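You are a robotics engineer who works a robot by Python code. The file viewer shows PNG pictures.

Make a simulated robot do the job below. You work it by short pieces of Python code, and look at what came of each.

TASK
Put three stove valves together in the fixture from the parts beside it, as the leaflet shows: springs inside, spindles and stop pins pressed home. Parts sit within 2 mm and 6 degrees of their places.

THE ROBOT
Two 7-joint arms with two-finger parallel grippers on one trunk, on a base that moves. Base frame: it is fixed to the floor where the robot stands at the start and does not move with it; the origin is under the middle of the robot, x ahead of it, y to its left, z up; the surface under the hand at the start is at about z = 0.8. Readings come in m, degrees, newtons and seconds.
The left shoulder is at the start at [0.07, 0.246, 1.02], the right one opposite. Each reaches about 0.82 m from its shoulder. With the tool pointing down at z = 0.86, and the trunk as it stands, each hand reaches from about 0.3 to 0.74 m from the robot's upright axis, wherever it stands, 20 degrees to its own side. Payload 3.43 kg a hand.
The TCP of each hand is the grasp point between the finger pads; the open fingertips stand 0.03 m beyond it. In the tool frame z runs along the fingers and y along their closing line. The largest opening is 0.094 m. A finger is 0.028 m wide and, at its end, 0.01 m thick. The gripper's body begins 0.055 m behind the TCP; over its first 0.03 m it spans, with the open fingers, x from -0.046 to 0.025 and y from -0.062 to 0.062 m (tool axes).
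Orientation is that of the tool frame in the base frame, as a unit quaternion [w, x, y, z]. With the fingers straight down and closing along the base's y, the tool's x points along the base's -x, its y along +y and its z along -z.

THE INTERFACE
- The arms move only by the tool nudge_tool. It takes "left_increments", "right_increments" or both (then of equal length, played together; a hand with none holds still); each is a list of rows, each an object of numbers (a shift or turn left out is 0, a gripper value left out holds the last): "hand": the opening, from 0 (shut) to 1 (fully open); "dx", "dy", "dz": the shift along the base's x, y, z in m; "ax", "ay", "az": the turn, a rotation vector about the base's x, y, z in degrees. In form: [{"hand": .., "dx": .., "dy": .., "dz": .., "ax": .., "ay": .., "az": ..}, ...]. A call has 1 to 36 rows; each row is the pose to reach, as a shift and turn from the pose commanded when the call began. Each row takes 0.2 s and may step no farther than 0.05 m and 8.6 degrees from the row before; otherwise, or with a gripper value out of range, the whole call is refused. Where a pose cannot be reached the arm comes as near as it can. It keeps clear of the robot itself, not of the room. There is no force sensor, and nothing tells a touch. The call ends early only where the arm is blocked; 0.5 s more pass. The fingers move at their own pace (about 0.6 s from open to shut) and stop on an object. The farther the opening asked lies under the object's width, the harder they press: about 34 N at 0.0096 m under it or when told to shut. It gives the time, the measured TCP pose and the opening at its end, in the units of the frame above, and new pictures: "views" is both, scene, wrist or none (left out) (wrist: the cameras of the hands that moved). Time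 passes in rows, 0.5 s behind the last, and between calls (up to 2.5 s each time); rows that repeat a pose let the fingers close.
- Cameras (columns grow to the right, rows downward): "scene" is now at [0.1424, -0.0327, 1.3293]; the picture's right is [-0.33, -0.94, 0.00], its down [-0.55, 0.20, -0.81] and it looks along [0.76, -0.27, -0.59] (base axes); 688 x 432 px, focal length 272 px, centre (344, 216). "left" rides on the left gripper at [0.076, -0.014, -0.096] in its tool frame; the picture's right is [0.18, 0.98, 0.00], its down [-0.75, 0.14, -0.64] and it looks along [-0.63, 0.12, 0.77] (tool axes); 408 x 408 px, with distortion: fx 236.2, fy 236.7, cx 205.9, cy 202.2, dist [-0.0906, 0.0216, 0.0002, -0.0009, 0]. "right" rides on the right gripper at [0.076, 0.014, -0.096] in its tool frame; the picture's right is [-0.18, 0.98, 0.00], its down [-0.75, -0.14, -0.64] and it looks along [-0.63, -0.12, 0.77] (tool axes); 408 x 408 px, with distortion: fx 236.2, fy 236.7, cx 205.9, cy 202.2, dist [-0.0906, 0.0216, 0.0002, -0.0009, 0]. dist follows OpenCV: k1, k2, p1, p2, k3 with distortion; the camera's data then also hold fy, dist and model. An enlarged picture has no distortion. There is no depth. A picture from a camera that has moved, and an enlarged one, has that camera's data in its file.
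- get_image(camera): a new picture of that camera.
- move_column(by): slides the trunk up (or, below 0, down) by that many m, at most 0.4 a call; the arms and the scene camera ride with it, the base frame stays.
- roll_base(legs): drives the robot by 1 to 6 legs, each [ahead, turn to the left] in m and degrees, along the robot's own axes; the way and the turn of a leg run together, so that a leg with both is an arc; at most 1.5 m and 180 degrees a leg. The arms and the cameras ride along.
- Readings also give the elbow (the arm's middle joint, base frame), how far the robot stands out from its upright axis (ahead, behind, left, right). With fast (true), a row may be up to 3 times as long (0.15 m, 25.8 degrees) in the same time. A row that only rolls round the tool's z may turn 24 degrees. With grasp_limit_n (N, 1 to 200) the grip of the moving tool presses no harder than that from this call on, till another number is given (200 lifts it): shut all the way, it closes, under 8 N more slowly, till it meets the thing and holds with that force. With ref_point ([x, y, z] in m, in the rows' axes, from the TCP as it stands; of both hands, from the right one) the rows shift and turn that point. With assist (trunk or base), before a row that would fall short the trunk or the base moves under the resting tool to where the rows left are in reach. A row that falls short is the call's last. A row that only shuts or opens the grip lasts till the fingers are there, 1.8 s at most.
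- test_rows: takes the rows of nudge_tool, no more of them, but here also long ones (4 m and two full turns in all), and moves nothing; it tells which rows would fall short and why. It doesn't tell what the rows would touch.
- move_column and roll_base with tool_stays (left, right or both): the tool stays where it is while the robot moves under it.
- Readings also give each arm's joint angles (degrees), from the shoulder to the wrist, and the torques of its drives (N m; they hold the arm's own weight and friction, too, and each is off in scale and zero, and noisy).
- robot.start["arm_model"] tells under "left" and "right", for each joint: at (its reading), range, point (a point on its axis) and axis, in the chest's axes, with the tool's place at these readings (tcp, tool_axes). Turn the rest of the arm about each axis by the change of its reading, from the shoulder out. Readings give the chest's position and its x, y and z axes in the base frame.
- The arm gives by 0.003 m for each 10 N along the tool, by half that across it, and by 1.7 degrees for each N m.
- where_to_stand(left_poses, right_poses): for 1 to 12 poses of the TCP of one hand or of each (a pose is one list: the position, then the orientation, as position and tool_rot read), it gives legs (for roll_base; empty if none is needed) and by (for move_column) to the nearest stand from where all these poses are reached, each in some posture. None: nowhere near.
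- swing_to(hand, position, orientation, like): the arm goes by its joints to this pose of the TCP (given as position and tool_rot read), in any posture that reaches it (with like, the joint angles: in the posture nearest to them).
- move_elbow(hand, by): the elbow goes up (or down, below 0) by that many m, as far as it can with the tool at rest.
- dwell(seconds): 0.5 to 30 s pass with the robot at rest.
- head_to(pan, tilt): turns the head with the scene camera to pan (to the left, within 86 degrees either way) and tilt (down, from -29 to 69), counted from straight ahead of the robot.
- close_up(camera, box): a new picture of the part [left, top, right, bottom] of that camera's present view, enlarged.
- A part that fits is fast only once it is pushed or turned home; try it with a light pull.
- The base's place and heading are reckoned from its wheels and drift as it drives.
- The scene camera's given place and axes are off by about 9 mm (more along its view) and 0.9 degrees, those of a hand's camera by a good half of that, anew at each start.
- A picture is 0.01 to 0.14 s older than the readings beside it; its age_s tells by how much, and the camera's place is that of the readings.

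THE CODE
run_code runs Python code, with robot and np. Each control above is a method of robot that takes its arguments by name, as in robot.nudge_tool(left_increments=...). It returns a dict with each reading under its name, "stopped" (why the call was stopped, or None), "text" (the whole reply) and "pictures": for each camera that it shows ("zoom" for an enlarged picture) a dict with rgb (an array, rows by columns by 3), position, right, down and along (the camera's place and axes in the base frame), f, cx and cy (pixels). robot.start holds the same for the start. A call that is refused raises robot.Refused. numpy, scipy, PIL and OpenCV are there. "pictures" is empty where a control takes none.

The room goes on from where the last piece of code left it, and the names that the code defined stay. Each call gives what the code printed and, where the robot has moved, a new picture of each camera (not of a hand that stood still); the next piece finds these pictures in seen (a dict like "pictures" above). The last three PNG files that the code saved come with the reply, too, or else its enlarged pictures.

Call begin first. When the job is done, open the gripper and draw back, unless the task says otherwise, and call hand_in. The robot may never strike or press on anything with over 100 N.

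Request:
begin()

```text
The code runs in /workdir/runs/start0.
clock: 0.0
left_position: [0.3224, 0.1606, 1.0911]
left_tool_rot: [0.0, -0.001, 1.0, 0.001]
left_width: 0.0941
left_joint angles: [151.0, 50.4, 74.0, 118.4, 94.2, 125.6, -157.1]
left_joint torques: [6.33, -2.41, 5.71, -4.45, 0.06, -0.01, 0.0]
left_elbow: [0.1778, 0.4508, 1.1955]
right_position: [0.372, -0.2011, 1.1048]
right_tool_rot: [0.002, 0.0, 1.0, 0.002]
right_width: 0.0941
right_joint angles: [169.6, 42.7, 45.5, 109.2, 2.5, -117.1, 85.3]
right_joint torques: [7.34, -3.5, 4.67, -6.33, 0.01, -0.04, 0.12]
right_elbow: [0.1316, -0.4265, 1.2393]
trunk travel left (down, up): [-0.6, 0.24]
robot x, y, heading: [-0.0005, 0.0, -0.2]
stands out: [0.427, 0.272, 0.521, 0.506]
chest position: [-0.0003, -0.001, 1.0213]
chest axes: [[1.0, 0.0, -0.0001], [0.0, 1.0, 0.0], [0.0001, 0.0, 1.0]]
head pan, tilt: [-19.5, 36.0]
at 0 s; pictures: scene, right, left
```

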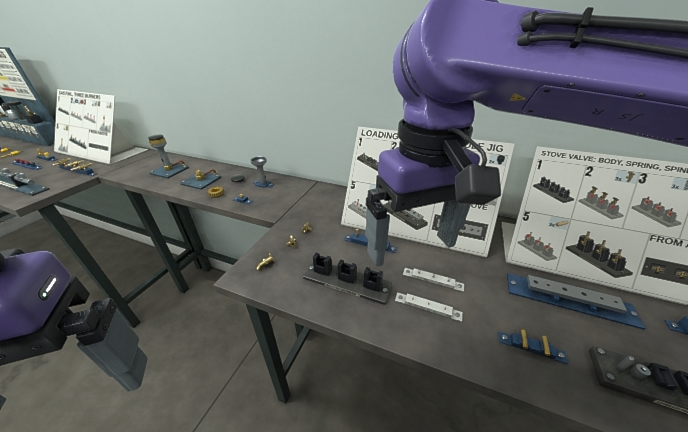

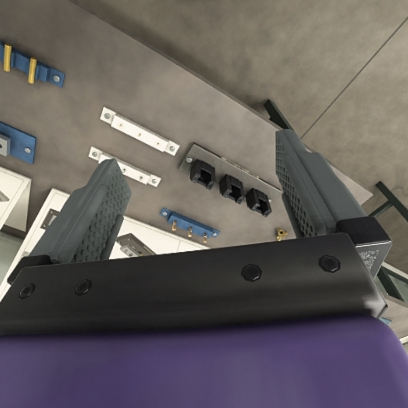

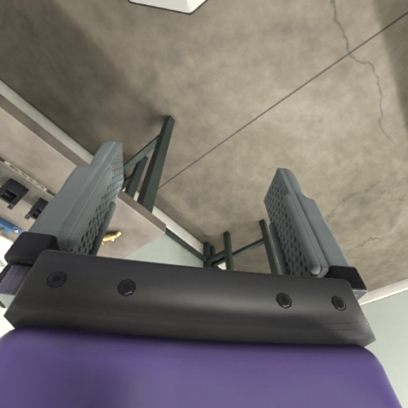

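```python
from PIL import Image
import os
print(os.getcwd())
def save(p,name):
    Image.fromarray(np.asarray(p['rgb']).astype('uint8')).save(name)
r=robot.close_up(camera='scene',box=[500,135,688,310]); save(r['pictures']['zoom'],'a.png')
r=robot.close_up(camera='scene',box=[330,115,520,270]); save(r['pictures']['zoom'],'b.png')
r=robot.close_up(camera='scene',box=[240,205,480,335]); save(r['pictures']['zoom'],'c.png')
print(r['text'])
print({k:v for k,v in r['pictures']['zoom'].items() if k!='rgb'}, r['pictures']['zoom']['rgb'].shape)
print(robot.start.keys())
print(robot.start['arm_model'])
```

```text
/workdir/runs/start0
2.87 times; it has an f, cx and cy of its own
{'position': array([ 0.1424, -0.0327,  1.3293]), 'right': array([-0.3339, -0.9426,  0.    ]), 'down': array([-0.5548,  0.1965, -0.8085]), 'along': array([ 0.762 , -0.27  , -0.5885]), 'f': 779.6, 'cx': 298.1, 'cy': 61.2, 'age_s': 0.055} (432, 688, 3)
dict_keys(['stopped', 'text', 'clock', 'left_position', 'left_tool_rot', 'left_width', 'left_joint angles', 'left_joint torques', 'left_elbow', 'right_position', 'right_tool_rot', 'right_width', 'right_joint angles', 'right_joint torques', 'right_elbow', 'trunk travel left (down, up)', 'robot x, y, heading', 'stands out', 'chest position', 'chest axes', 'head pan, tilt', 'pictures', 'arm_model'])
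{'left': {'at': [151.05, 50.37, 73.97, 118.39, 94.22, 125.64, -157.05], 'range': [[-66.0, 170.0], [-23.0, 147.0], [-147.0, 147.0], [2.0, 144.0], [-164.0, 164.0], [-164.0, 164.0], [-172.0, 172.0]], 'point': [[0.0699, 0.1771, 0.0001], [0.0699, 0.2463, 0.0001], [0.0967, 0.3132, 0.0485], [0.1771, 0.4511, 0.1769], [0.2344, 0.3656, 0.2187], [0.321, 0.1597, 0.2613], [0.321, 0.1597, 0.2063]], 'axis': [[0.0, -1.0, 0.0], [-0.875, 0.0, 0.484], [-0.3087, -0.7702, -0.5581], [0.7381, 0.1761, -0.6513], [-0.381, 0.9055, -0.187], [0.3374, 0.7976, 0.5001], [-0.0001, 0.0002, 1.0]], 'slides': [False, False, False, False, False, False, False], 'tcp': [0.321, 0.1597, 0.0713], 'tool_axes': [[-1.0, -0.0002, -0.0001], [-0.0002, 1.0, -0.0002], [0.0001, -0.0002, -1.0]]}, 'right': {'at': [169.6, 42.69, 45.53, 109.17, 2.5, -117.09, 85.32], 'range': [[-66.0, 170.0], [-23.0, 147.0], [-147.0, 147.0], [2.0, 144.0], [-164.0, 164.0], [-164.0, 164.0], [-172.0, 172.0]], 'point': [[0.0699, -0.1771, 0.0001], [0.0699, -0.2463, 0.0001], [0.0814, -0.3052, 0.0629], [0.1313, -0.427, 0.2198], [0.2164, -0.3641, 0.2534], [0.3733, -0.2007, 0.2745], [0.3734, -0.2007, 0.2195]], 'axis': [[0.0, -1.0, 0.0], [0.9836, 0.0, -0.1804], [0.1326, -0.678, 0.723], [-0.6162, 0.5149, 0.5959], [0.6897, 0.7181, 0.0928], [0.8637, -0.0686, -0.4993], [0.0011, 0.001, -1.0]], 'slides': [False, False, False, False, False, False, False], 'tcp': [0.3735, -0.2006, 0.0845], 'tool_axes': [[-1.0, -0.0018, -0.0011], [-0.0018, 1.0, 0.001], [0.0011, 0.001, -1.0]]}}
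at 0 s; pictures: a.png, b.png, c.png
```

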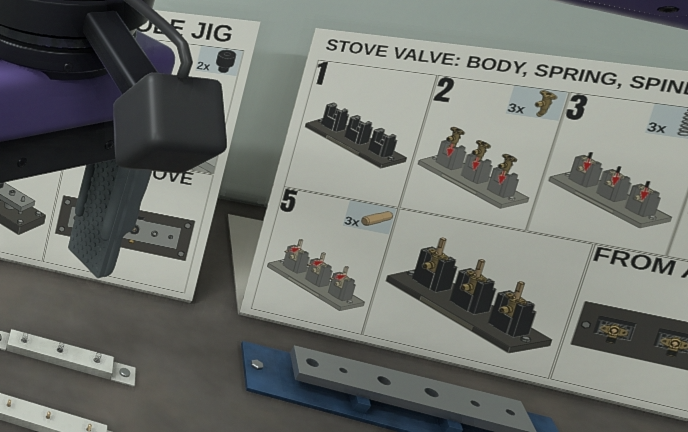

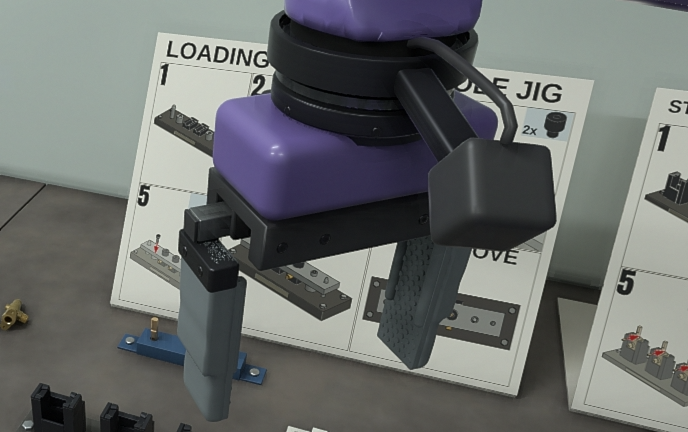

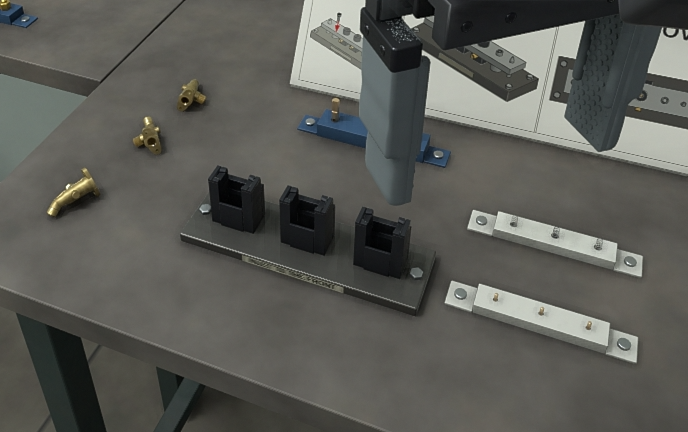

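```python
r=robot.head_to(pan=-55,tilt=32); print(r['text'])
```

```text
clock: 1.4
left_position: [0.3224, 0.1605, 1.0911]
left_tool_rot: [0.0, -0.001, 1.0, 0.001]
left_width: 0.0941
left_joint angles: [151.0, 50.4, 74.0, 118.4, 94.2, 125.6, -157.1]
left_joint torques: [6.19, -2.4, 5.73, -4.35, 0.08, 0.02, -0.01]
left_elbow: [0.1778, 0.4508, 1.1955]
right_position: [0.372, -0.2011, 1.1047]
right_tool_rot: [0.002, 0.0, 1.0, 0.002]
right_width: 0.0941
right_joint angles: [169.6, 42.7, 45.5, 109.2, 2.5, -117.1, 85.3]
right_joint torques: [7.52, -3.53, 4.71, -6.4, 0.02, -0.02, 0.14]
right_elbow: [0.1316, -0.4265, 1.2393]
trunk travel left (down, up): [-0.6, 0.24]
robot x, y, heading: [-0.0005, 0.0, -0.2]
stands out: [0.427, 0.272, 0.521, 0.506]
chest position: [-0.0003, -0.001, 1.0213]
chest axes: [[1.0, 0.0, -0.0001], [0.0, 1.0, 0.0], [0.0001, 0.0, 1.0]]
head pan, tilt: [-54.9, 32.0]
at 1 s; pictures: scene
```

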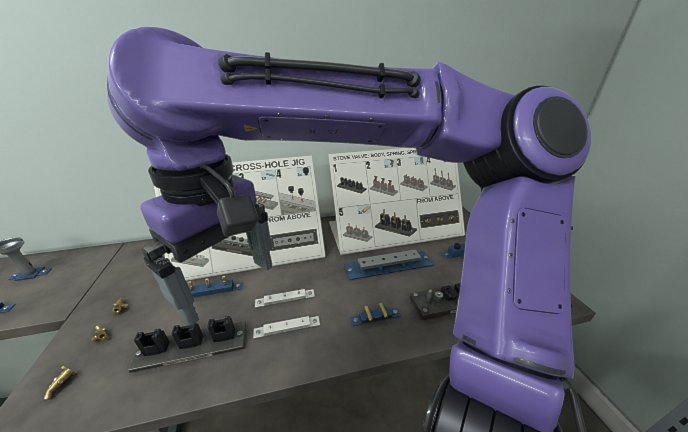

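```python
r=robot.close_up(camera='scene',box=[322,140,482,260]); save(r['pictures']['zoom'],'a.png')
r=robot.close_up(camera='scene',box=[325,155,405,205]); save(r['pictures']['zoom'],'b.png')
r=robot.close_up(camera='scene',box=[390,150,470,205]); save(r['pictures']['zoom'],'c.png')
```

```text
at 1 s; pictures: a.png, b.png, c.png
```

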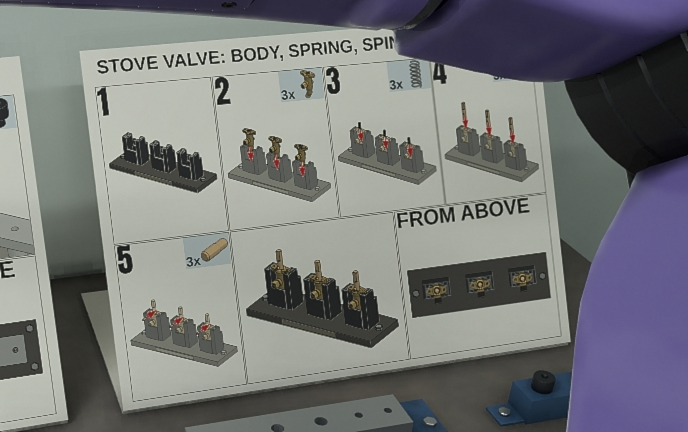

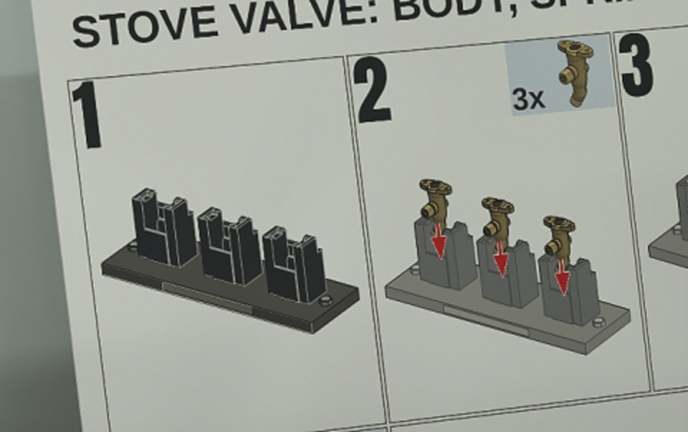

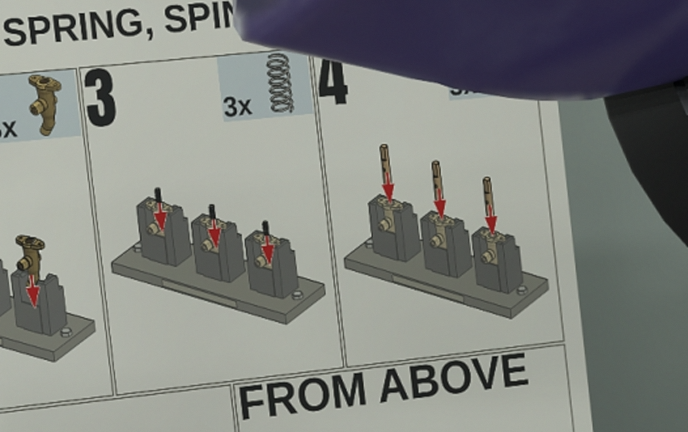

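```python
r=robot.close_up(camera='scene',box=[330,200,385,250]); save(r['pictures']['zoom'],'a.png')
r=robot.close_up(camera='scene',box=[368,200,424,248]); save(r['pictures']['zoom'],'b.png')
r=robot.close_up(camera='scene',box=[412,195,468,240]); save(r['pictures']['zoom'],'c.png')
```

```text
at 1 s; pictures: a.png, b.png, c.png
```

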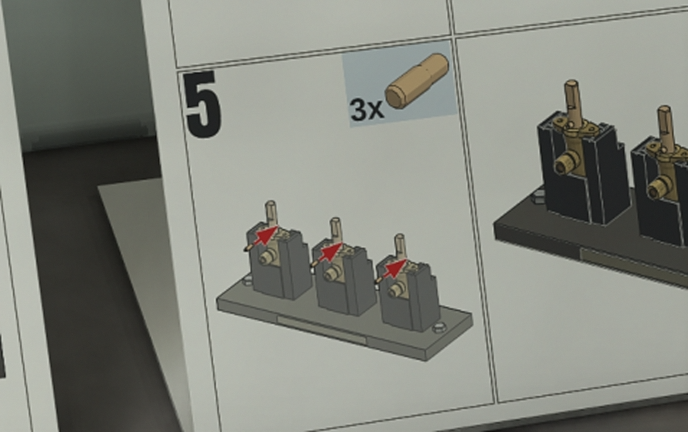

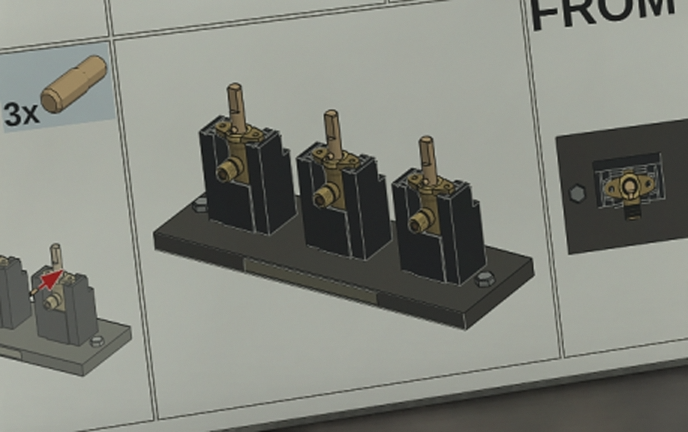

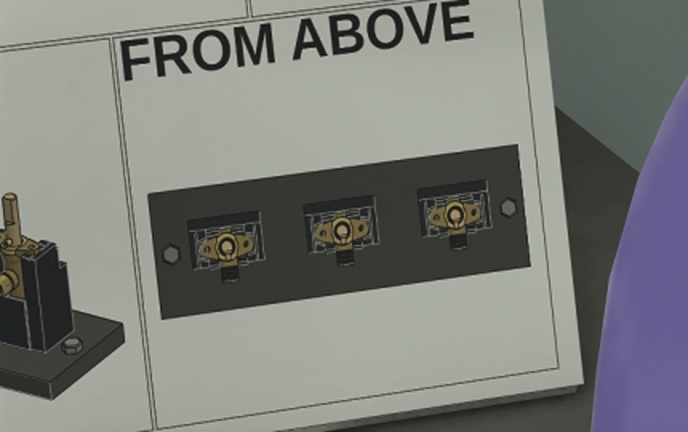

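```python
import cv2
from scipy.spatial.transform import Rotation as Rot
np.set_printoptions(precision=4,suppress=True,linewidth=150)
def ray(p,u,v):
    if 'dist' in p and p.get('dist') is not None:
        K=np.array([[p['f'],0,p['cx']],[0,p.get('fy',p['f']),p['cy']],[0,0,1.]])
        x,y=cv2.undistortPoints(np.array([[[u,v]]],float),K,np.array(p['dist'],float))[0,0]
    else:
        x=(u-p['cx'])/p['f']; y=(v-p['cy'])/p['f']
    d=np.array(p['along'])+x*np.array(p['right'])+y*np.array(p['down'])
    return np.array(p['position'],float),d/np.linalg.norm(d)
def onz(p,u,v,z=0.8):
    o,d=ray(p,u,v); return o+d*(z-o[2])/d[2]
def proj(p,P):
    q=np.array(P)-np.array(p['position'])
    x,y,z=q@p['right'],q@p['down'],q@p['along']
    x/=z;y/=z
    if 'dist' in p and p.get('dist') is not None:
        k1,k2,p1,p2,k3=p['dist']; r2=x*x+y*y; s=1+k1*r2+k2*r2*r2+k3*r2**3
        x,y=x*s+2*p1*x*y+p2*(r2+2*x*x), y*s+p1*(r2+2*y*y)+2*p2*x*y
    return np.array([p['cx']+p['f']*x,p['cy']+p.get('fy',p['f'])*y])
def tri(obs):
    A=np.zeros((3,3));b=np.zeros(3);rs=[]
    for p,u,v in obs:
        o,d=ray(p,u,v);M=np.eye(3)-np.outer(d,d);A+=M;b+=M@o;rs.append((o,M))
    X=np.linalg.solve(A,b)
    return X,[round(float(np.linalg.norm(M@(X-o)))*1000,2) for o,M in rs]
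p=robot.start['pictures']['scene']
print({k:v for k,v in robot.start['pictures']['right'].items() if k!='rgb'})
for n,(u,v) in dict(corner=(214,285),edge=(575,432),fixL=(303,276),fixR=(386,304),b1=(264,264),b2=(292,242),b3=(307,229),spind=(370,243),spr=(433,279),pins=(428,306),back=(318,182)).items():
    print(n,onz(p,u,v))
r=robot.close_up(camera='scene',box=[30,285,160,410]); save(r['pictures']['zoom'],'a.png')
r=robot.close_up(camera='scene',box=[120,300,260,385]); save(r['pictures']['zoom'],'b.png')
r=robot.close_up(camera='scene',box=[180,265,330,345]); save(r['pictures']['zoom'],'c.png')
```

```text
{'position': array([ 0.2971, -0.1866,  1.2006]), 'right': array([0.1831, 0.9831, 0.0014]), 'down': array([ 0.7525, -0.141 ,  0.6434]), 'along': array([ 0.6327, -0.1167, -0.7655]), 'f': 236.2, 'cx': 205.9, 'cy': 202.2, 'fy': 236.7, 'dist': array([-0.0906,  0.0216,  0.0002, -0.0009,  0.    ]), 'model': 'radial', 'age_s': 0.04}
corner [0.6632 0.1209 0.8   ]
edge [ 0.1587 -0.426   0.8   ]
fixL [ 0.6186 -0.0911  0.8   ]
fixR [ 0.473  -0.2519  0.8   ]
b1 [ 0.6942 -0.0024  0.8   ]
b2 [ 0.7568 -0.0892  0.8   ]
b3 [ 0.8015 -0.1444  0.8   ]
spind [ 0.6767 -0.3023  0.8   ]
spr [ 0.5001 -0.3963  0.8   ]
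pins [ 0.4363 -0.3394  0.8   ]
back [ 1.0798 -0.2547  0.8   ]
at 1 s; pictures: a.png, b.png, c.png
```

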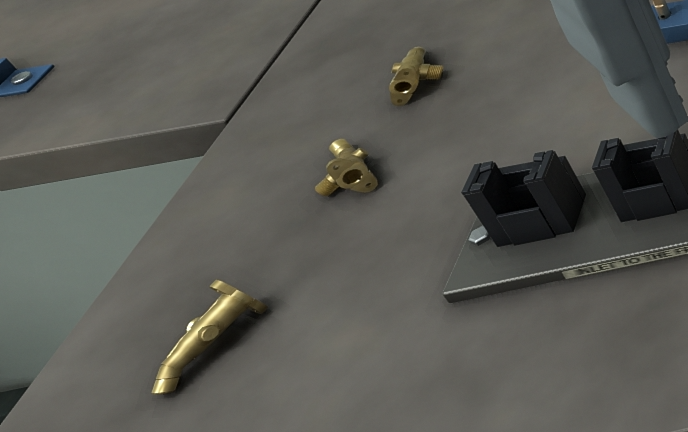

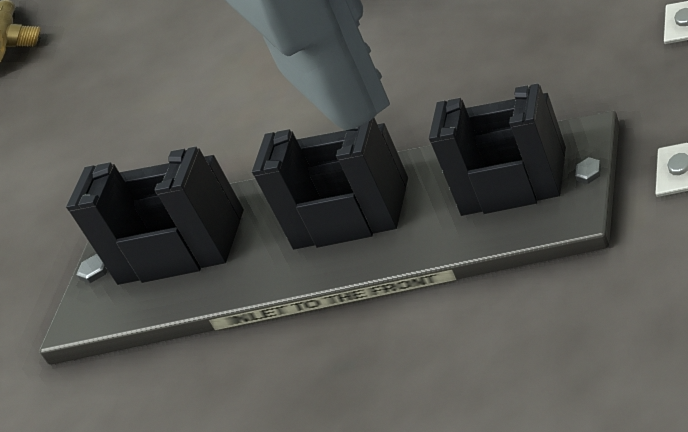

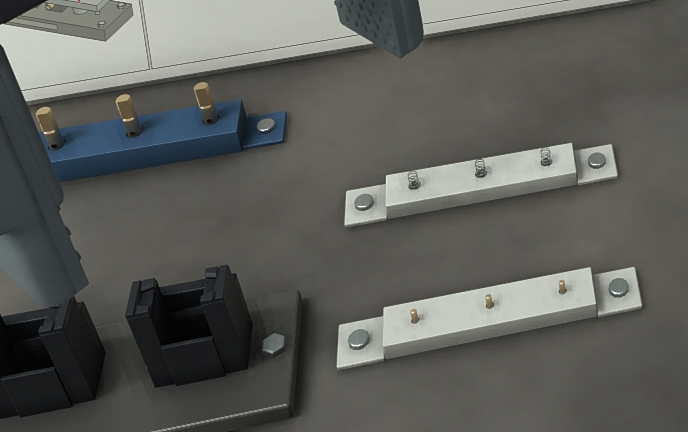

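```python
print('leg',onz(p,283,400,0.0))
r=robot.head_to(pan=-10,tilt=69); 
q=r['pictures']['scene']
print({k:v for k,v in q.items() if k!='rgb'})
```

```text
leg [0.6828 0.0543 0.    ]
{'position': array([ 0.1099, -0.0106,  1.2829]), 'right': array([-0.1736, -0.9848,  0.    ]), 'down': array([-0.9175,  0.1617, -0.3634]), 'along': array([ 0.3579, -0.0631, -0.9316]), 'f': 272.0, 'cx': 344.0, 'cy': 216.0, 'age_s': 0.024}
at 3 s; pictures: scene
```

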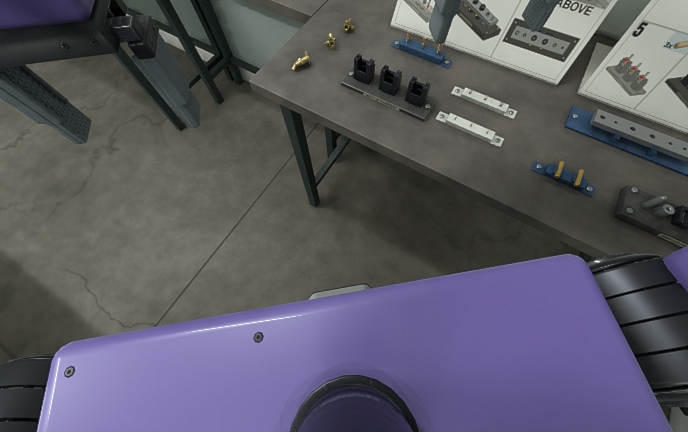

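```python
r=robot.head_to(pan=0,tilt=50)
r=robot.roll_base(legs=[[0,33.5],[0.247,0],[0,-76.0]]); print(r['text'])
```

```text
clock: 11.0
left_position: [0.5496, 0.0376, 1.0916]
left_tool_rot: [0.0, 0.36, 0.933, -0.001]
left_width: 0.0941
left_joint angles: [151.1, 50.4, 74.0, 118.4, 94.2, 125.7, -157.1]
left_joint torques: [6.38, -2.03, 5.79, -4.1, 0.07, -0.02, -0.02]
left_elbow: [0.6367, 0.3497, 1.1966]
right_position: [0.3468, -0.2652, 1.1051]
right_tool_rot: [-0.001, 0.358, 0.934, 0.001]
right_width: 0.0941
right_joint angles: [169.7, 42.6, 45.4, 109.2, 2.6, -117.0, 85.2]
right_joint torques: [8.04, -3.95, 4.68, -6.09, 0.09, -0.09, 0.16]
right_elbow: [0.0157, -0.2705, 1.2411]
trunk travel left (down, up): [-0.6, 0.24]
robot x, y, heading: [0.2027, 0.1307, -42.0]
stands out: [0.427, 0.272, 0.521, 0.506]
chest position: [0.2053, 0.1334, 1.0198]
chest axes: [[0.7419, -0.6706, -0.0001], [0.6706, 0.7419, -0.0002], [0.0002, 0.0001, 1.0]]
head pan, tilt: [0.0, 49.9]
at 11 s; pictures: scene, right, left
```

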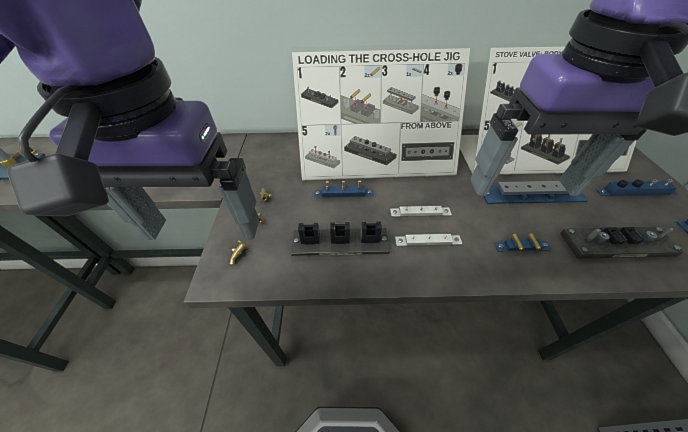

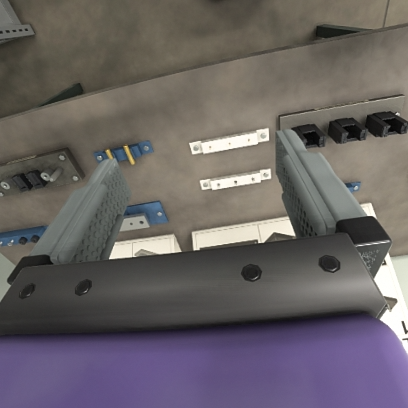

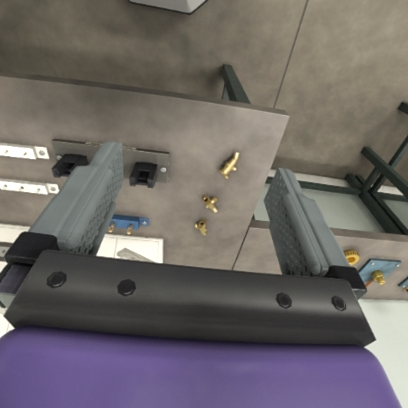

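```python
import pickle, time
TH=np.radians(-42.7); RT=Rot.from_euler('z',TH).as_matrix(); OT=np.array([0.2053,0.1334,0])
def toT(p): return RT.T@(np.array(p,float)-OT)
def toB(p): return RT@np.array(p,float)+OT
def q2R(q): return Rot.from_quat([q[1],q[2],q[3],q[0]]).as_matrix()
def R2q(R):
    x,y,z,w=Rot.from_matrix(R).as_quat(); return [float(w),float(x),float(y),float(z)]
def rv(v): return Rot.from_rotvec(np.radians(np.array(v,float))).as_matrix()
def rvof(R): return np.degrees(Rot.from_matrix(R).as_rotvec())
ST={}
def upd(r):
    for k,v in r.items():
        if k not in('pictures','text'): ST[k]=v
    if r.get('stopped'): print('STOPPED:',r['stopped'])
    return r
upd(r)
def pose(h): return toT(ST[h+'_position']), RT.T@q2R(ST[h+'_tool_rot'])
def cT(p,cam=None):
    q=dict(p); q['position']=toT(p['position'])
    for k in('right','down','along'): q[k]=RT.T@np.array(p[k])
    q['cam']=cam
    return q
DOWN=np.diag([-1.,1,-1])
CMD={h:pose(h) for h in('left','right')}
for h in CMD: print(h,CMD[h][0],rvof(CMD[h][1]@DOWN.T))
print(r['left_position'],r['left_tool_rot'],type(r['left_position']))
s=cT(r['pictures']['scene'])
for n,(u,v) in dict(corner=(185,303),edge=(686,289),fixL=(291,255),fixR=(390,253),b1=(238,254),b2=(260,218),b3=(266,196),spind=(343,192),spr=(421,212),pins=(428,241),leafl=(303,180),leafr=(457,176)).items():
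    print(n,onz(s,u,v))
z=robot.get_image(camera='left'); print(z.keys(), z['text'])
```

```text
left [0.318  0.1631 1.0916] [-0.1067 -0.0417  0.5016]
right [ 0.3743 -0.197   1.1051] [0.065  0.1484 0.7566]
[0.5496, 0.0376, 1.0916] [0.0, 0.36, 0.933, -0.001] <class 'list'>
corner [0.3396 0.3078 0.8   ]
edge [ 0.3782 -0.6768  0.8   ]
fixL [0.449 0.119 0.8  ]
fixR [ 0.4563 -0.0967  0.8   ]
b1 [0.4504 0.2348 0.8   ]
b2 [0.5526 0.2082 0.8   ]
b3 [0.6268 0.2081 0.8   ]
spind [0.6435 0.0083 0.8   ]
spr [ 0.5758 -0.1849  0.8   ]
pins [ 0.489  -0.1858  0.8   ]
leafl [0.6888 0.1185 0.8   ]
leafr [ 0.7095 -0.3079  0.8   ]
dict_keys(['stopped', 'text', 'taken', 'pictures']) taken
at 11 s; pictures: none, as the robot has not moved
```

```python
def rows_to(h,wps,step=0.03,astep=6.0):
    # wps: list of (p,R,grip or None[,hold])
    p0,R0=CMD[h]; rows=[]; pp,RR=p0,R0
    for w in wps:
        p,R,g=np.array(w[0],float),w[1],w[2]
        a=rvof(R@RR.T)
        n=max(1,int(np.ceil(max(np.linalg.norm(p-pp)/step,np.linalg.norm(a)/astep)-1e-9)))
        for i in range(1,n+1):
            pi=pp+(p-pp)*i/n; Ri=rv(a*i/n)@RR
            rows.append((pi,Ri,g))
        for i in range(w[3] if len(w)>3 else 0): rows.append((p,R,g))
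        pp,RR=p,R
    return rows
def fmt(h,rows):
    p0,R0=CMD[h]; out=[]
    for p,R,g in rows:
        d=RT@(p-p0); a=RT@rvof(R@R0.T)
        o=dict(dx=float(d[0]),dy=float(d[1]),dz=float(d[2]),ax=float(a[0]),ay=float(a[1]),az=float(a[2]))
        if g is not None: o['hand']=float(g)
        out.append(o)
    return out
def err(h):
    p,R=pose(h); return (p-CMD[h][0])*1000, rvof(R@CMD[h][1].T)
def path(h,wps,step=0.03,astep=6.0,quiet=False,**kw):
    rows=rows_to(h,wps,step,astep)
    while rows:
        ch,rows=rows[:36],rows[36:]
        r=upd(robot.nudge_tool(**{h+'_increments':fmt(h,ch)},**kw))
        CMD[h]=(ch[-1][0],ch[-1][1])
        e,a=err(h)
        if r.get('stopped') or np.linalg.norm(e)>8:
            print(r['text']); CMD[h]=pose(h); raise RuntimeError('move stopped/short')
    if not quiet: print(h,'at',pose(h)[0],'err mm',e.round(2),'deg',a.round(2),'w',ST[h+'_width'])
    return r
def go(h,p=None,R=None,g=None,hold=0,**kw):
    return path(h,[(CMD[h][0] if p is None else p,CMD[h][1] if R is None else R,g,hold)],**kw)
def rel(h,d,a=(0,0,0),g=None,**kw):
    return go(h,CMD[h][0]+np.array(d,float),rv(a)@CMD[h][1],g,**kw)
def test(h,wps,step=0.1,astep=20):
    r=robot.test_rows(**{h+'_increments':fmt(h,rows_to(h,wps,step,astep))}); print(r['text']); return r
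def img(cam):
    r=robot.get_image(camera=cam); p=cT(r['pictures'][cam],cam)
    if cam!='scene': p['tool']=pose(cam)
    return p
def zoom(cam,box):
    r=robot.close_up(camera=cam,box=[float(b) for b in box]); p=cT(r['pictures']['zoom'],cam)
    if cam!='scene': p['tool']=pose(cam)
    return p
go('left',[0.50,0.20,0.96],DOWN)
go('right',[0.50,-0.17,0.96],DOWN)
a=img('left'); print({k:v for k,v in a.items() if k!='rgb'})
```

```text
left at [0.5001 0.1996 0.9585] err mm [ 0.07 -0.35 -1.5 ] deg [0.11 0.04 0.14] w 0.0941
right at [ 0.4992 -0.1692  0.9604] err mm [-0.81  0.77  0.4 ] deg [-0.06 -0.15  0.14] w 0.0941
{'position': array([0.4218, 0.1846, 1.0552]), 'right': array([-0.1874,  0.9823, -0.0002]), 'down': array([0.7523, 0.1437, 0.643 ]), 'along': array([ 0.6316,  0.1204, -0.7659]), 'f': 236.2, 'cx': 205.9, 'cy': 202.2, 'fy': 236.7, 'dist': array([-0.0906,  0.0216,  0.0002, -0.0009,  0.    ]), 'model': 'radial', 'age_s': 0.029, 'cam': 'left', 'tool': (array([0.5008, 0.1999, 0.9593]), array([[-1.    , -0.0024,  0.0026],
       [-0.0024,  1.    , -0.0011],
       [-0.0026, -0.0011, -1.    ]]))}
at 15 s; pictures: scene, right, left
```

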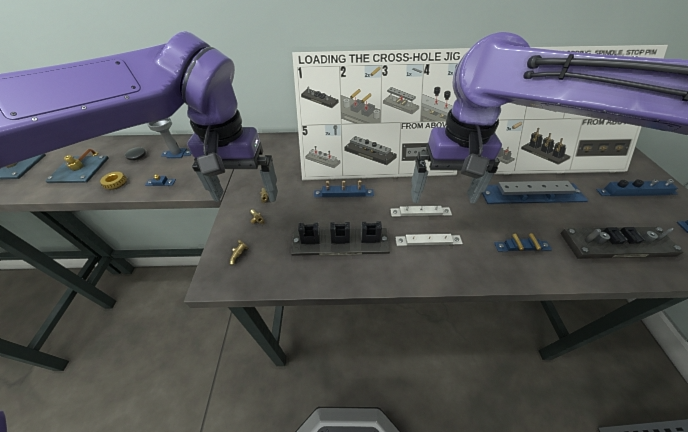

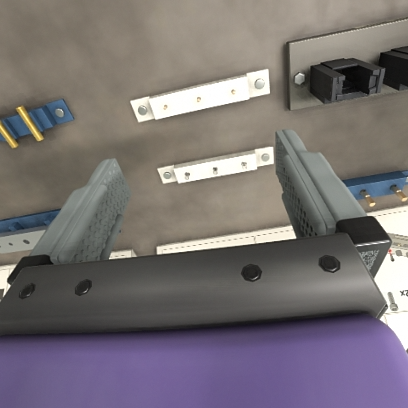

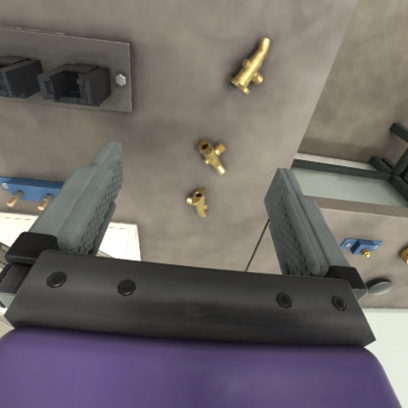

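```python
from PIL import ImageDraw
LAST={}
def rewarp(p,P,up=(0,0,1),size=None,f=None):
    o=p['position']; al=np.array(P,float)-o; al/=np.linalg.norm(al)
    dn=-np.array(up,float); dn-=al*(dn@al); dn/=np.linalg.norm(dn); ri=np.cross(dn,al)
    q=dict(position=o,right=ri,down=dn,along=al,f=f,cx=(size-1)/2,cy=(size-1)/2,cam=p['cam'])
    for k in('tool','nom'):
        if k in p:q[k]=p[k]
    Kq=np.array([[f,0,q['cx']],[0,f,q['cy']],[0,0,1]]);Kp=np.array([[p['f'],0,p['cx']],[0,p['f'],p['cy']],[0,0,1]])
    H=Kp@np.array([p['right'],p['down'],p['along']])@np.array([ri,dn,al]).T@np.linalg.inv(Kq)
    q['rgb']=cv2.warpPerspective(np.asarray(p['rgb']).astype('uint8'),H,(size,size),flags=cv2.INTER_CUBIC|cv2.WARP_INVERSE_MAP)
    q['raw']=p
    return q
def look(cam,P,half,up=(0,0,1),size=700,base=None):
    b=base or img(cam); P=np.array(P,float)
    u,v=proj(b,P); depth=(P-b['position'])@b['along']; dist=np.linalg.norm(P-b['position'])
    hp=b['f']*half/depth*(dist/depth)**0.5
    W,Hh=(688,432) if cam=='scene' else (408,408)
    hx=hp*W/Hh
    box=[max(0,u-hx),max(0,v-hp),min(W,u+hx),min(Hh,v+hp)]
    z=zoom(cam,box)
    return rewarp(z,P,up,size,size/2*dist/half)
def show(ps,name='a.png',gamma=1.0,cols=None,marks=None,grid=0):
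    if isinstance(ps,dict): ps=[ps]
    ims=[]
    for i,p in enumerate(ps):
        a=np.asarray(p['rgb']).astype(float)/255
        im=Image.fromarray((a**gamma*255).clip(0,255).astype('uint8')); d=ImageDraw.Draw(im)
        if grid:
            for x in range(0,im.width,grid):
                d.line([(x,0),(x,8)],fill=(255,255,0)); d.text((x+2,8),str(x),fill=(255,255,0))
            for y in range(0,im.height,grid):
                d.line([(0,y),(8,y)],fill=(255,255,0)); d.text((10,y-4),str(y),fill=(255,255,0))
        for m in (marks or []):
            m=np.array(m,float)
            if m.ndim==1:
                u,v=proj(p,m); d.line([(u-5,v),(u+5,v)],fill=(255,0,0)); d.line([(u,v-5),(u,v+5)],fill=(255,0,0))
            else:
                d.line([tuple(proj(p,x)) for x in m],fill=(0,255,255))
        ims.append(im)
    cols=cols or len(ims); w=max(i.width for i in ims);h=max(i.height for i in ims)
    out=Image.new('RGB',(w*cols,h*((len(ims)+cols-1)//cols)))
    for i,im in enumerate(ims): out.paste(im,((i%cols)*w,(i//cols)*h))
    out.save(name)
B=[onz(a,250,67,0.81),onz(a,211,155,0.81),onz(a,198,202,0.81)]
print(B)
v1=[look('left',b,0.04,up=(1,0,0),size=500) for b in B]
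print(v1[0]['raw']['rgb'].shape,v1[0]['raw']['f'])
show(v1,'a.png')
```

```text
[array([0.4542, 0.2329, 0.81  ]), array([0.5525, 0.2156, 0.81  ]), array([0.6257, 0.2126, 0.81  ])]
(408, 408, 3) 902.9
at 15 s; pictures: a.png
```

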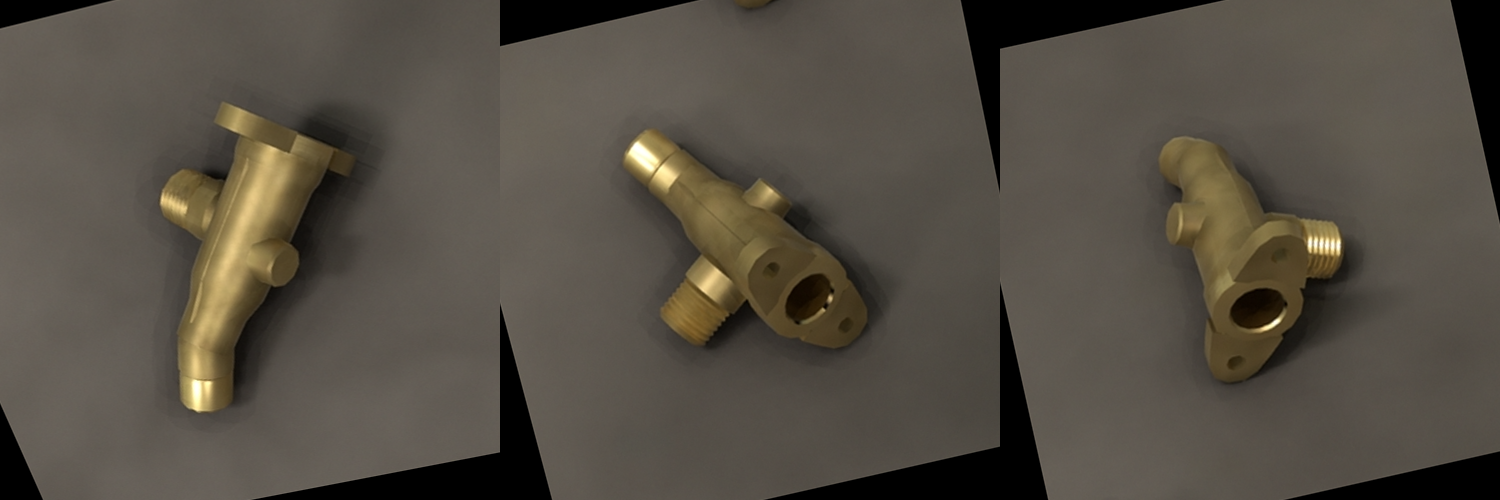

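```python
go('right',[0.53,-0.17,0.91],DOWN)
b=img('right')
v=[look('right',[0.49,-0.18,0.815],0.07,up=(1,0,0),size=600),look('right',[0.575,-0.18,0.815],0.07,up=(1,0,0),size=600)]
show(v,'a.png',grid=100)
go('left',[0.50,0.02,0.95],DOWN)
v2=[look('left',[0.49,0.07,0.85],0.04,up=(1,0,0),size=600),look('left',[0.64,0.01,0.83],0.06,up=(1,0,0),size=600)]
show(v2,'b.png',gamma=0.6,grid=100)
```

```text
right at [ 0.5286 -0.1701  0.9096] err mm [-1.4  -0.13 -0.4 ] deg [-0.17 -0.19  0.25] w 0.0941
left at [0.5011 0.0184 0.9493] err mm [ 1.07 -1.63 -0.7 ] deg [ 0.15 -0.06  0.14] w 0.0941
at 18 s; pictures: scene, right, left, a.png, b.png
```

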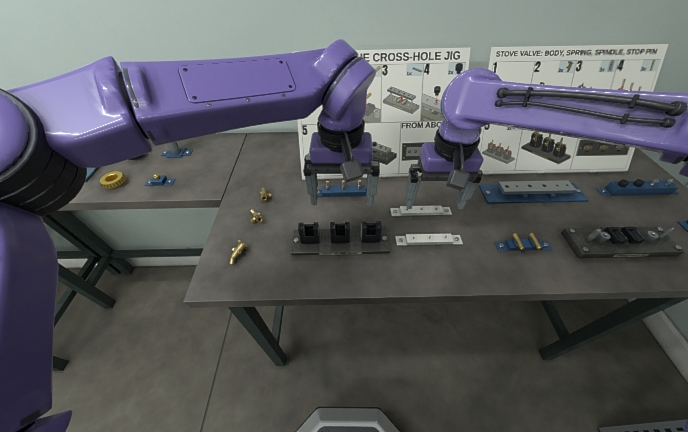

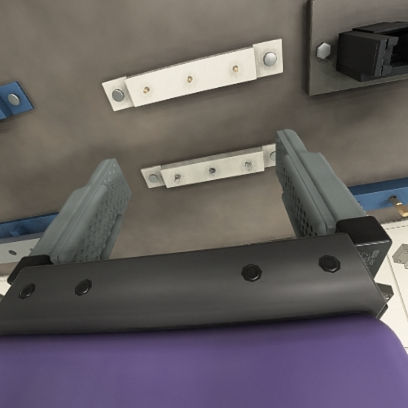

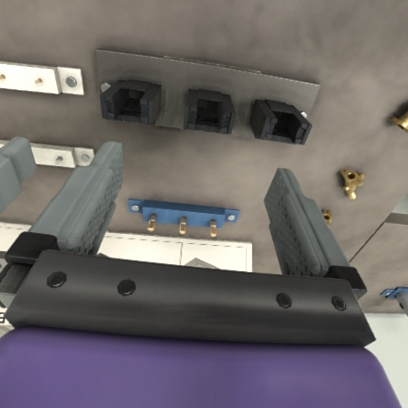

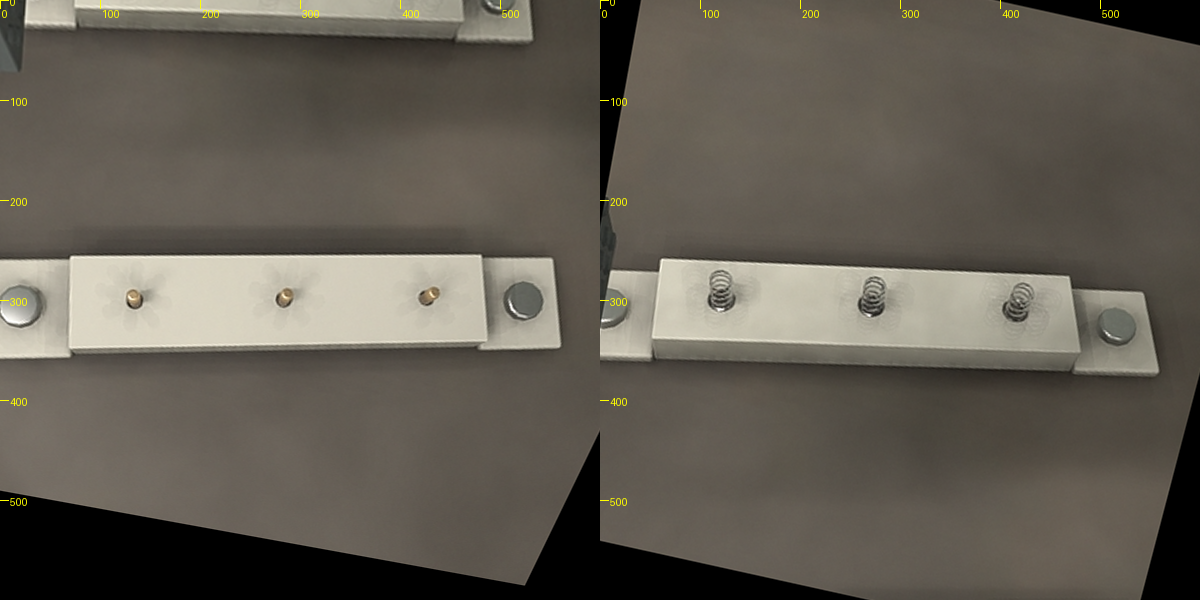

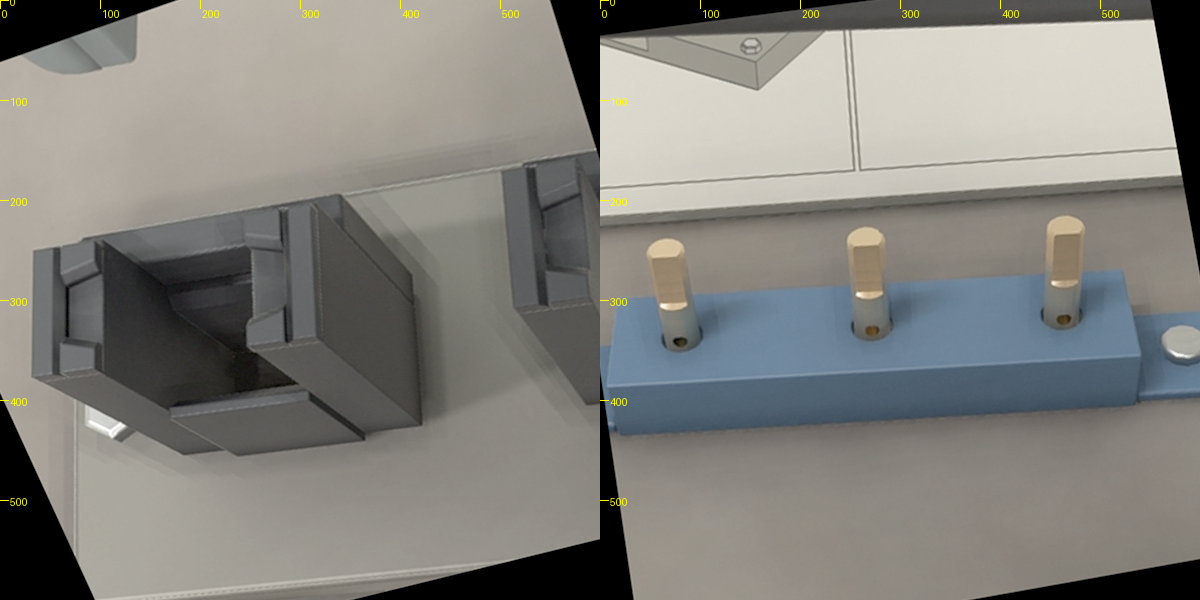

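```python
go('right',[0.45,-0.33,1.0],DOWN)
def tiles(cam):
    out=[]
    for (x,y) in[(0,0),(136,0),(272,0),(0,110),(136,120),(272,110)]:
        out.append(zoom(cam,[x,y,x+136,y+136]))
    return out
CAL={'left':[],'right':[]}
def ori(yaw=0,pitch=0,roll=0):
    # pitch>0: fingers point forward; roll>0: fingers point to the left; then yaw about z
    return rv([0,0,yaw])@rv([0,-pitch,0])@rv([roll,0,0])@DOWN
PL=[([0.55,0.0,0.97],0,0,0),([0.54,0.02,0.96],0,25,0),([0.53,0.05,0.97],-35,20,0),([0.56,0.08,0.96],-65,15,0),
    ([0.58,0.05,0.96],-40,-10,0),([0.57,0.04,0.97],0,10,-25),([0.55,-0.03,0.98],0,10,20),([0.54,-0.04,0.98],30,20,0),([0.57,-0.04,0.98],45,0,0),([0.52,0.0,1.0],0,40,0),([0.55,0.0,0.97],0,0,0)]
test('left',[(p,ori(*a),None) for p,*a in PL],step=0.3,astep=60)
t=time.time(); T=tiles('left'); print(time.time()-t)
print([(round(x['f']),round(x['cx']),round(x['cy'])) for x in T], T[0]['along'],T[5]['along'])
```

```text
right at [ 0.4502 -0.3294  0.9979] err mm [ 0.23  0.61 -2.1 ] deg [-0.02 -0.26  0.25] w 0.0941
left hand would fall short: row 4, 5, 6 (row 4: joint 7 at its end (1 is at the shoulder); short by 0.043 m and 32.0 degrees; another posture of the arm reaches the last pose; with assist the robot looks for a place from which the rows are in reach)
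3.467116117477417
[(620, 594, 584), (644, 209, 589), (615, -175, 582), (639, 598, 275), (696, 209, 247), (637, -180, 275)] [ 0.632   0.1198 -0.7657] [ 0.632   0.1198 -0.7657]
at 20 s; pictures: scene, right, 049_zoom.png, 050_zoom.png, 051_zoom.png
```

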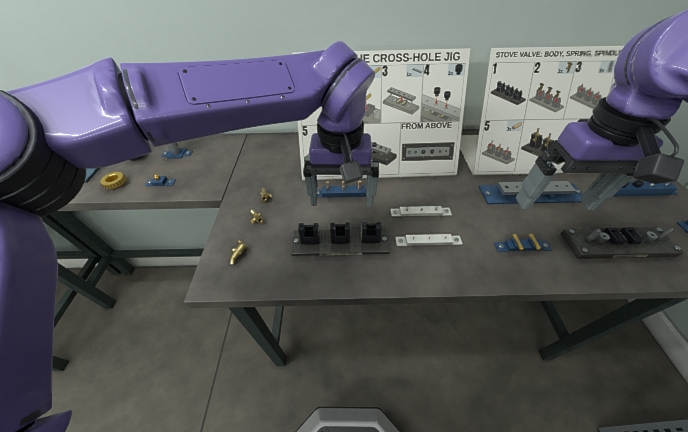

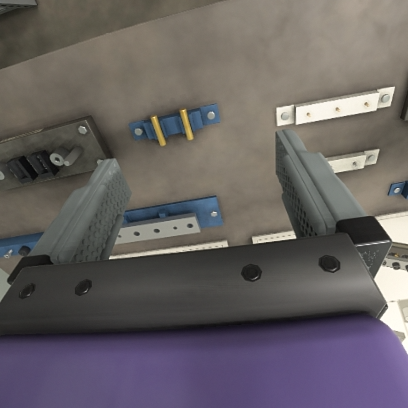

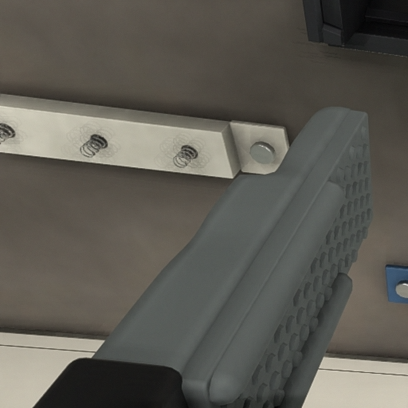

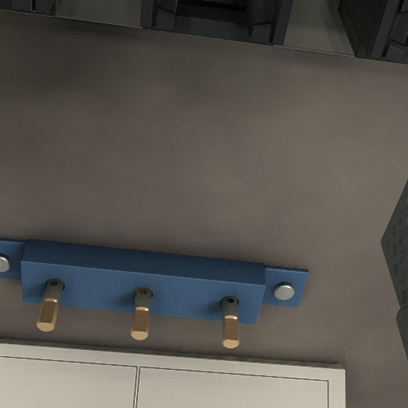

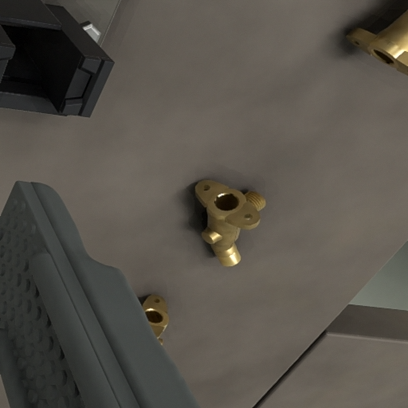

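```python
from scipy.optimize import least_squares
AM=robot.start['arm_model']
def chest():
    return toT(ST['chest position']), RT.T@np.array(ST['chest axes']).T
print(chest())
def fk(h,q,pts=False,ch=None):
    m=AM[h]; R=np.eye(3);t=np.zeros(3);P=[];A=[]
    for i in range(7):
        ax=np.array(m['axis'][i]);ax=ax/np.linalg.norm(ax);pt=np.array(m['point'][i])
        P.append(R@pt+t);A.append(R@ax)
        th=np.radians(q[i]-m['at'][i]);K=np.array([[0,-ax[2],ax[1]],[ax[2],0,-ax[0]],[-ax[1],ax[0],0]])
        Ri=np.eye(3)+np.sin(th)*K+(1-np.cos(th))*K@K
        t=t+R@(pt-Ri@pt);R=R@Ri
    c,C=ch or chest()
    p=C@(R@np.array(m['tcp'])+t)+c; Rr=C@R@np.array(m['tool_axes']).T
    if pts: return p,Rr,np.array([C@x+c for x in P]),np.array([C@x for x in A])
    return p,Rr
for h in('left','right'):
    pp,RR,P,A=fk(h,ST[h+'_joint angles'],True); print(h,ST[h+'_joint angles'],pp-pose(h)[0],rvof(RR@pose(h)[1].T)); print(P, toT(ST[h+'_elbow']))
def ik(h,p,R,q0,marg=4,ch=None,it=60):
    rg=np.array(AM[h]['range']);lo=rg[:,0]+marg;hi=rg[:,1]-marg
    q=np.clip(np.array(q0,float),lo,hi)
    ch=ch or chest()
    for k in range(it):
        pp,RR,P,A=fk(h,q,True,ch)
        e=np.r_[p-pp,0.2*np.radians(rvof(R@RR.T))]
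        if np.linalg.norm(e)<2e-4: return q,True
        J=np.vstack([np.cross(A,pp-P).T,0.2*A.T])
        free=np.ones(7,bool)
        for _ in range(3):
            Jf=J*free; dq=np.degrees(Jf.T@np.linalg.solve(Jf@Jf.T+1e-4*np.eye(6),e))
            bad=((q<=lo)&(dq<0))|((q>=hi)&(dq>0))
            if not bad.any():break
            free&=~bad
        s=np.abs(dq).max()
        if s>20:dq*=20/s
        q=np.clip(q+dq,lo,hi)
    return q,False
def margin(h,q):
    rg=np.array(AM[h]['range']);return np.minimum(q-rg[:,0],rg[:,1]-q).min()
def sols(h,p,R,n=40,ch=None,pr=8):
    rg=np.array(AM[h]['range']);rng=np.random.default_rng(0);out=[]
    for i in range(n):
        q,ok=ik(h,np.array(p),R,rng.uniform(rg[:,0],rg[:,1]),ch=ch)
        if ok: out.append(q)
    out.sort(key=lambda q:-margin(h,q))
    for q in out[:pr]:
        P=fk(h,q,True,ch)[2]; print(q.round(0),'m',round(margin(h,q)),'elbow',P[3].round(2),'wrist',P[5].round(2))
    return out
o=sols('left',[0.5,0.02,0.9],DOWN,pr=16)
```

```text
(array([-0.0008, -0.0009,  1.0195]), array([[ 1.    , -0.0111,  0.0002],
       [ 0.0111,  1.    , -0.0001],
       [-0.0002,  0.    ,  1.    ]]))
left [120.8, 15.5, 70.8, 84.1, 89.0, 101.4, -150.0] [-0.0005 -0.     -0.0004] [ 0.1354 -0.0039  0.1272]
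[[0.0671 0.177  1.0196]
 [0.0664 0.2462 1.0196]
 [0.138  0.2702 1.0624]
 [0.3169 0.2993 1.1578]
 [0.3912 0.2168 1.1619]
 [0.4998 0.0184 1.1389]
 [0.5    0.0185 1.0839]] [0.3156 0.2976 1.1615]
right [152.1, 63.6, 44.7, 106.5, -24.2, -117.9, 74.0] [ 0.0009 -0.0007 -0.0003] [-0.0515  0.0189 -0.0499]
[[ 0.071  -0.1772  1.0196]
 [ 0.0718 -0.2464  1.0196]
 [ 0.0907 -0.324   1.0537]
 [ 0.1622 -0.4954  1.14  ]
 [ 0.2639 -0.4579  1.1641]
 [ 0.4504 -0.3297  1.1876]
 [ 0.4506 -0.3298  1.1326]] [ 0.1626 -0.4962  1.1401]
[ 104.   19.   85.   87.  -42. -109.  102.] m 42 elbow [0.34 0.32 1.08] wrist [0.5  0.02 1.09]
[ 105.   19.   84.   87.  -41. -108.  101.] m 42 elbow [0.34 0.32 1.09] wrist [0.5  0.02 1.09]
[  91.   19.  100.   87.  -46. -125.  112.] m 39 elbow [0.35 0.31 1.03] wrist [0.5  0.02 1.09]
[120.  15.  65.  87. -32. -92.  89.] m 38 elbow [0.32 0.3  1.15] wrist [0.5  0.02 1.09]
[121.  15.  64.  87. -32. -91.  88.] m 38 elbow [0.32 0.3  1.15] wrist [0.5  0.02 1.09]
[  89.   18.  102.   87.  -46. -127.  113.] m 37 elbow [0.35 0.31 1.02] wrist [0.5  0.02 1.09]
[ 111.   18.   75.   87.   80.  101. -146.] m 26 elbow [0.33 0.31 1.12] wrist [0.5  0.02 1.09]
[  82.   16.  111.   87.  -46. -138.  120.] m 26 elbow [0.35 0.3  0.99] wrist [0.5  0.02 1.09]
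[ 104.   19.   84.   87.   69.  108. -148.] m 24 elbow [0.34 0.32 1.09] wrist [0.5  0.02 1.09]
[  80.   16.  113.   87.  -46. -141.  122.] m 23 elbow [0.35 0.3  0.98] wrist [0.5  0.02 1.09]
[ 101.   19.   88.   87.   63.  113. -150.] m 22 elbow [0.34 0.32 1.07] wrist [0.5  0.02 1.09]
[ 147.  -12.   27.   87.  154.   69. -167.] m 5 elbow [0.24 0.18 1.24] wrist [0.5  0.02 1.09]
[150. -19.  21.  87.  24. -69.  43.] m 4 elbow [0.23 0.15 1.24] wrist [0.5  0.02 1.09]
[150. -19.  21.  87.  24. -69.  43.] m 4 elbow [0.23 0.15 1.24] wrist [0.5  0.02 1.09]
[  80.   16.  113.   87.   24.  142. -168.] m 4 elbow [0.35 0.3  0.98] wrist [0.5  0.02 1.09]
[  72.   11.  123.   87.  -41. -160.  135.] m 4 elbow [0.35 0.28 0.95] wrist [0.5  0.02 1.09]
at 20 s; pictures: none, as the robot has not moved
```

```python
def swing(h,p,R,like=None):
    kw={} if like is None else dict(like=[float(x) for x in like])
    r=upd(robot.swing_to(hand=h,position=[float(x) for x in toB(p)],orientation=R2q(RT@R),**kw))
    CMD[h]=(np.array(p,float),R); print(h,ST[h+'_joint angles'],err(h)); return r
go('left',[0.42,0.22,1.06],DOWN)
o=sols('left',[0.42,0.22,1.06],DOWN,pr=6)
q,ok=ik('left',np.array([0.42,0.22,1.06]),DOWN,[140,40,60,100,-20,-105,90]);print(q,ok)
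swing('left',[0.42,0.22,1.06],DOWN,q)
```

```text
left at [0.42   0.2194 1.0594] err mm [-0.03 -0.65 -0.6 ] deg [-0.17 -0.19 -0.01] w 0.0941
[ 121.   54.   93.  106.   -7. -144.  114.] m 20 elbow [0.23 0.46 1.12] wrist [0.42 0.22 1.25]
[ 151.   49.   56.  106.  -10. -118.   87.] m 19 elbow [0.18 0.45 1.2 ] wrist [0.42 0.22 1.25]
[ -57.  126.  -90.  106.   -8. -141.  111.] m 9 elbow [0.23 0.46 1.13] wrist [0.42 0.22 1.25]
[ 110.   53.  105.  106.   -1. -155.  126.] m 9 elbow [0.25 0.46 1.1 ] wrist [0.42 0.22 1.25]
[ -17.  139. -139.  106.   -7. -108.   75.] m 8 elbow [0.15 0.42 1.23] wrist [0.42 0.22 1.25]
[ 109.   53.  106.  106.   -0. -157.  128.] m 7 elbow [0.25 0.46 1.09] wrist [0.42 0.22 1.25]
[ 149.802    49.2611   58.182   106.4096  -10.4926 -119.5118   88.6945] True
left [146.2, 50.5, 62.5, 106.2, -10.6, -122.5, 92.0] (array([ 0.4455,  0.6095, -1.3   ]), array([0.    , 0.    , 0.1397]))
at 29 s; pictures: scene, left
```

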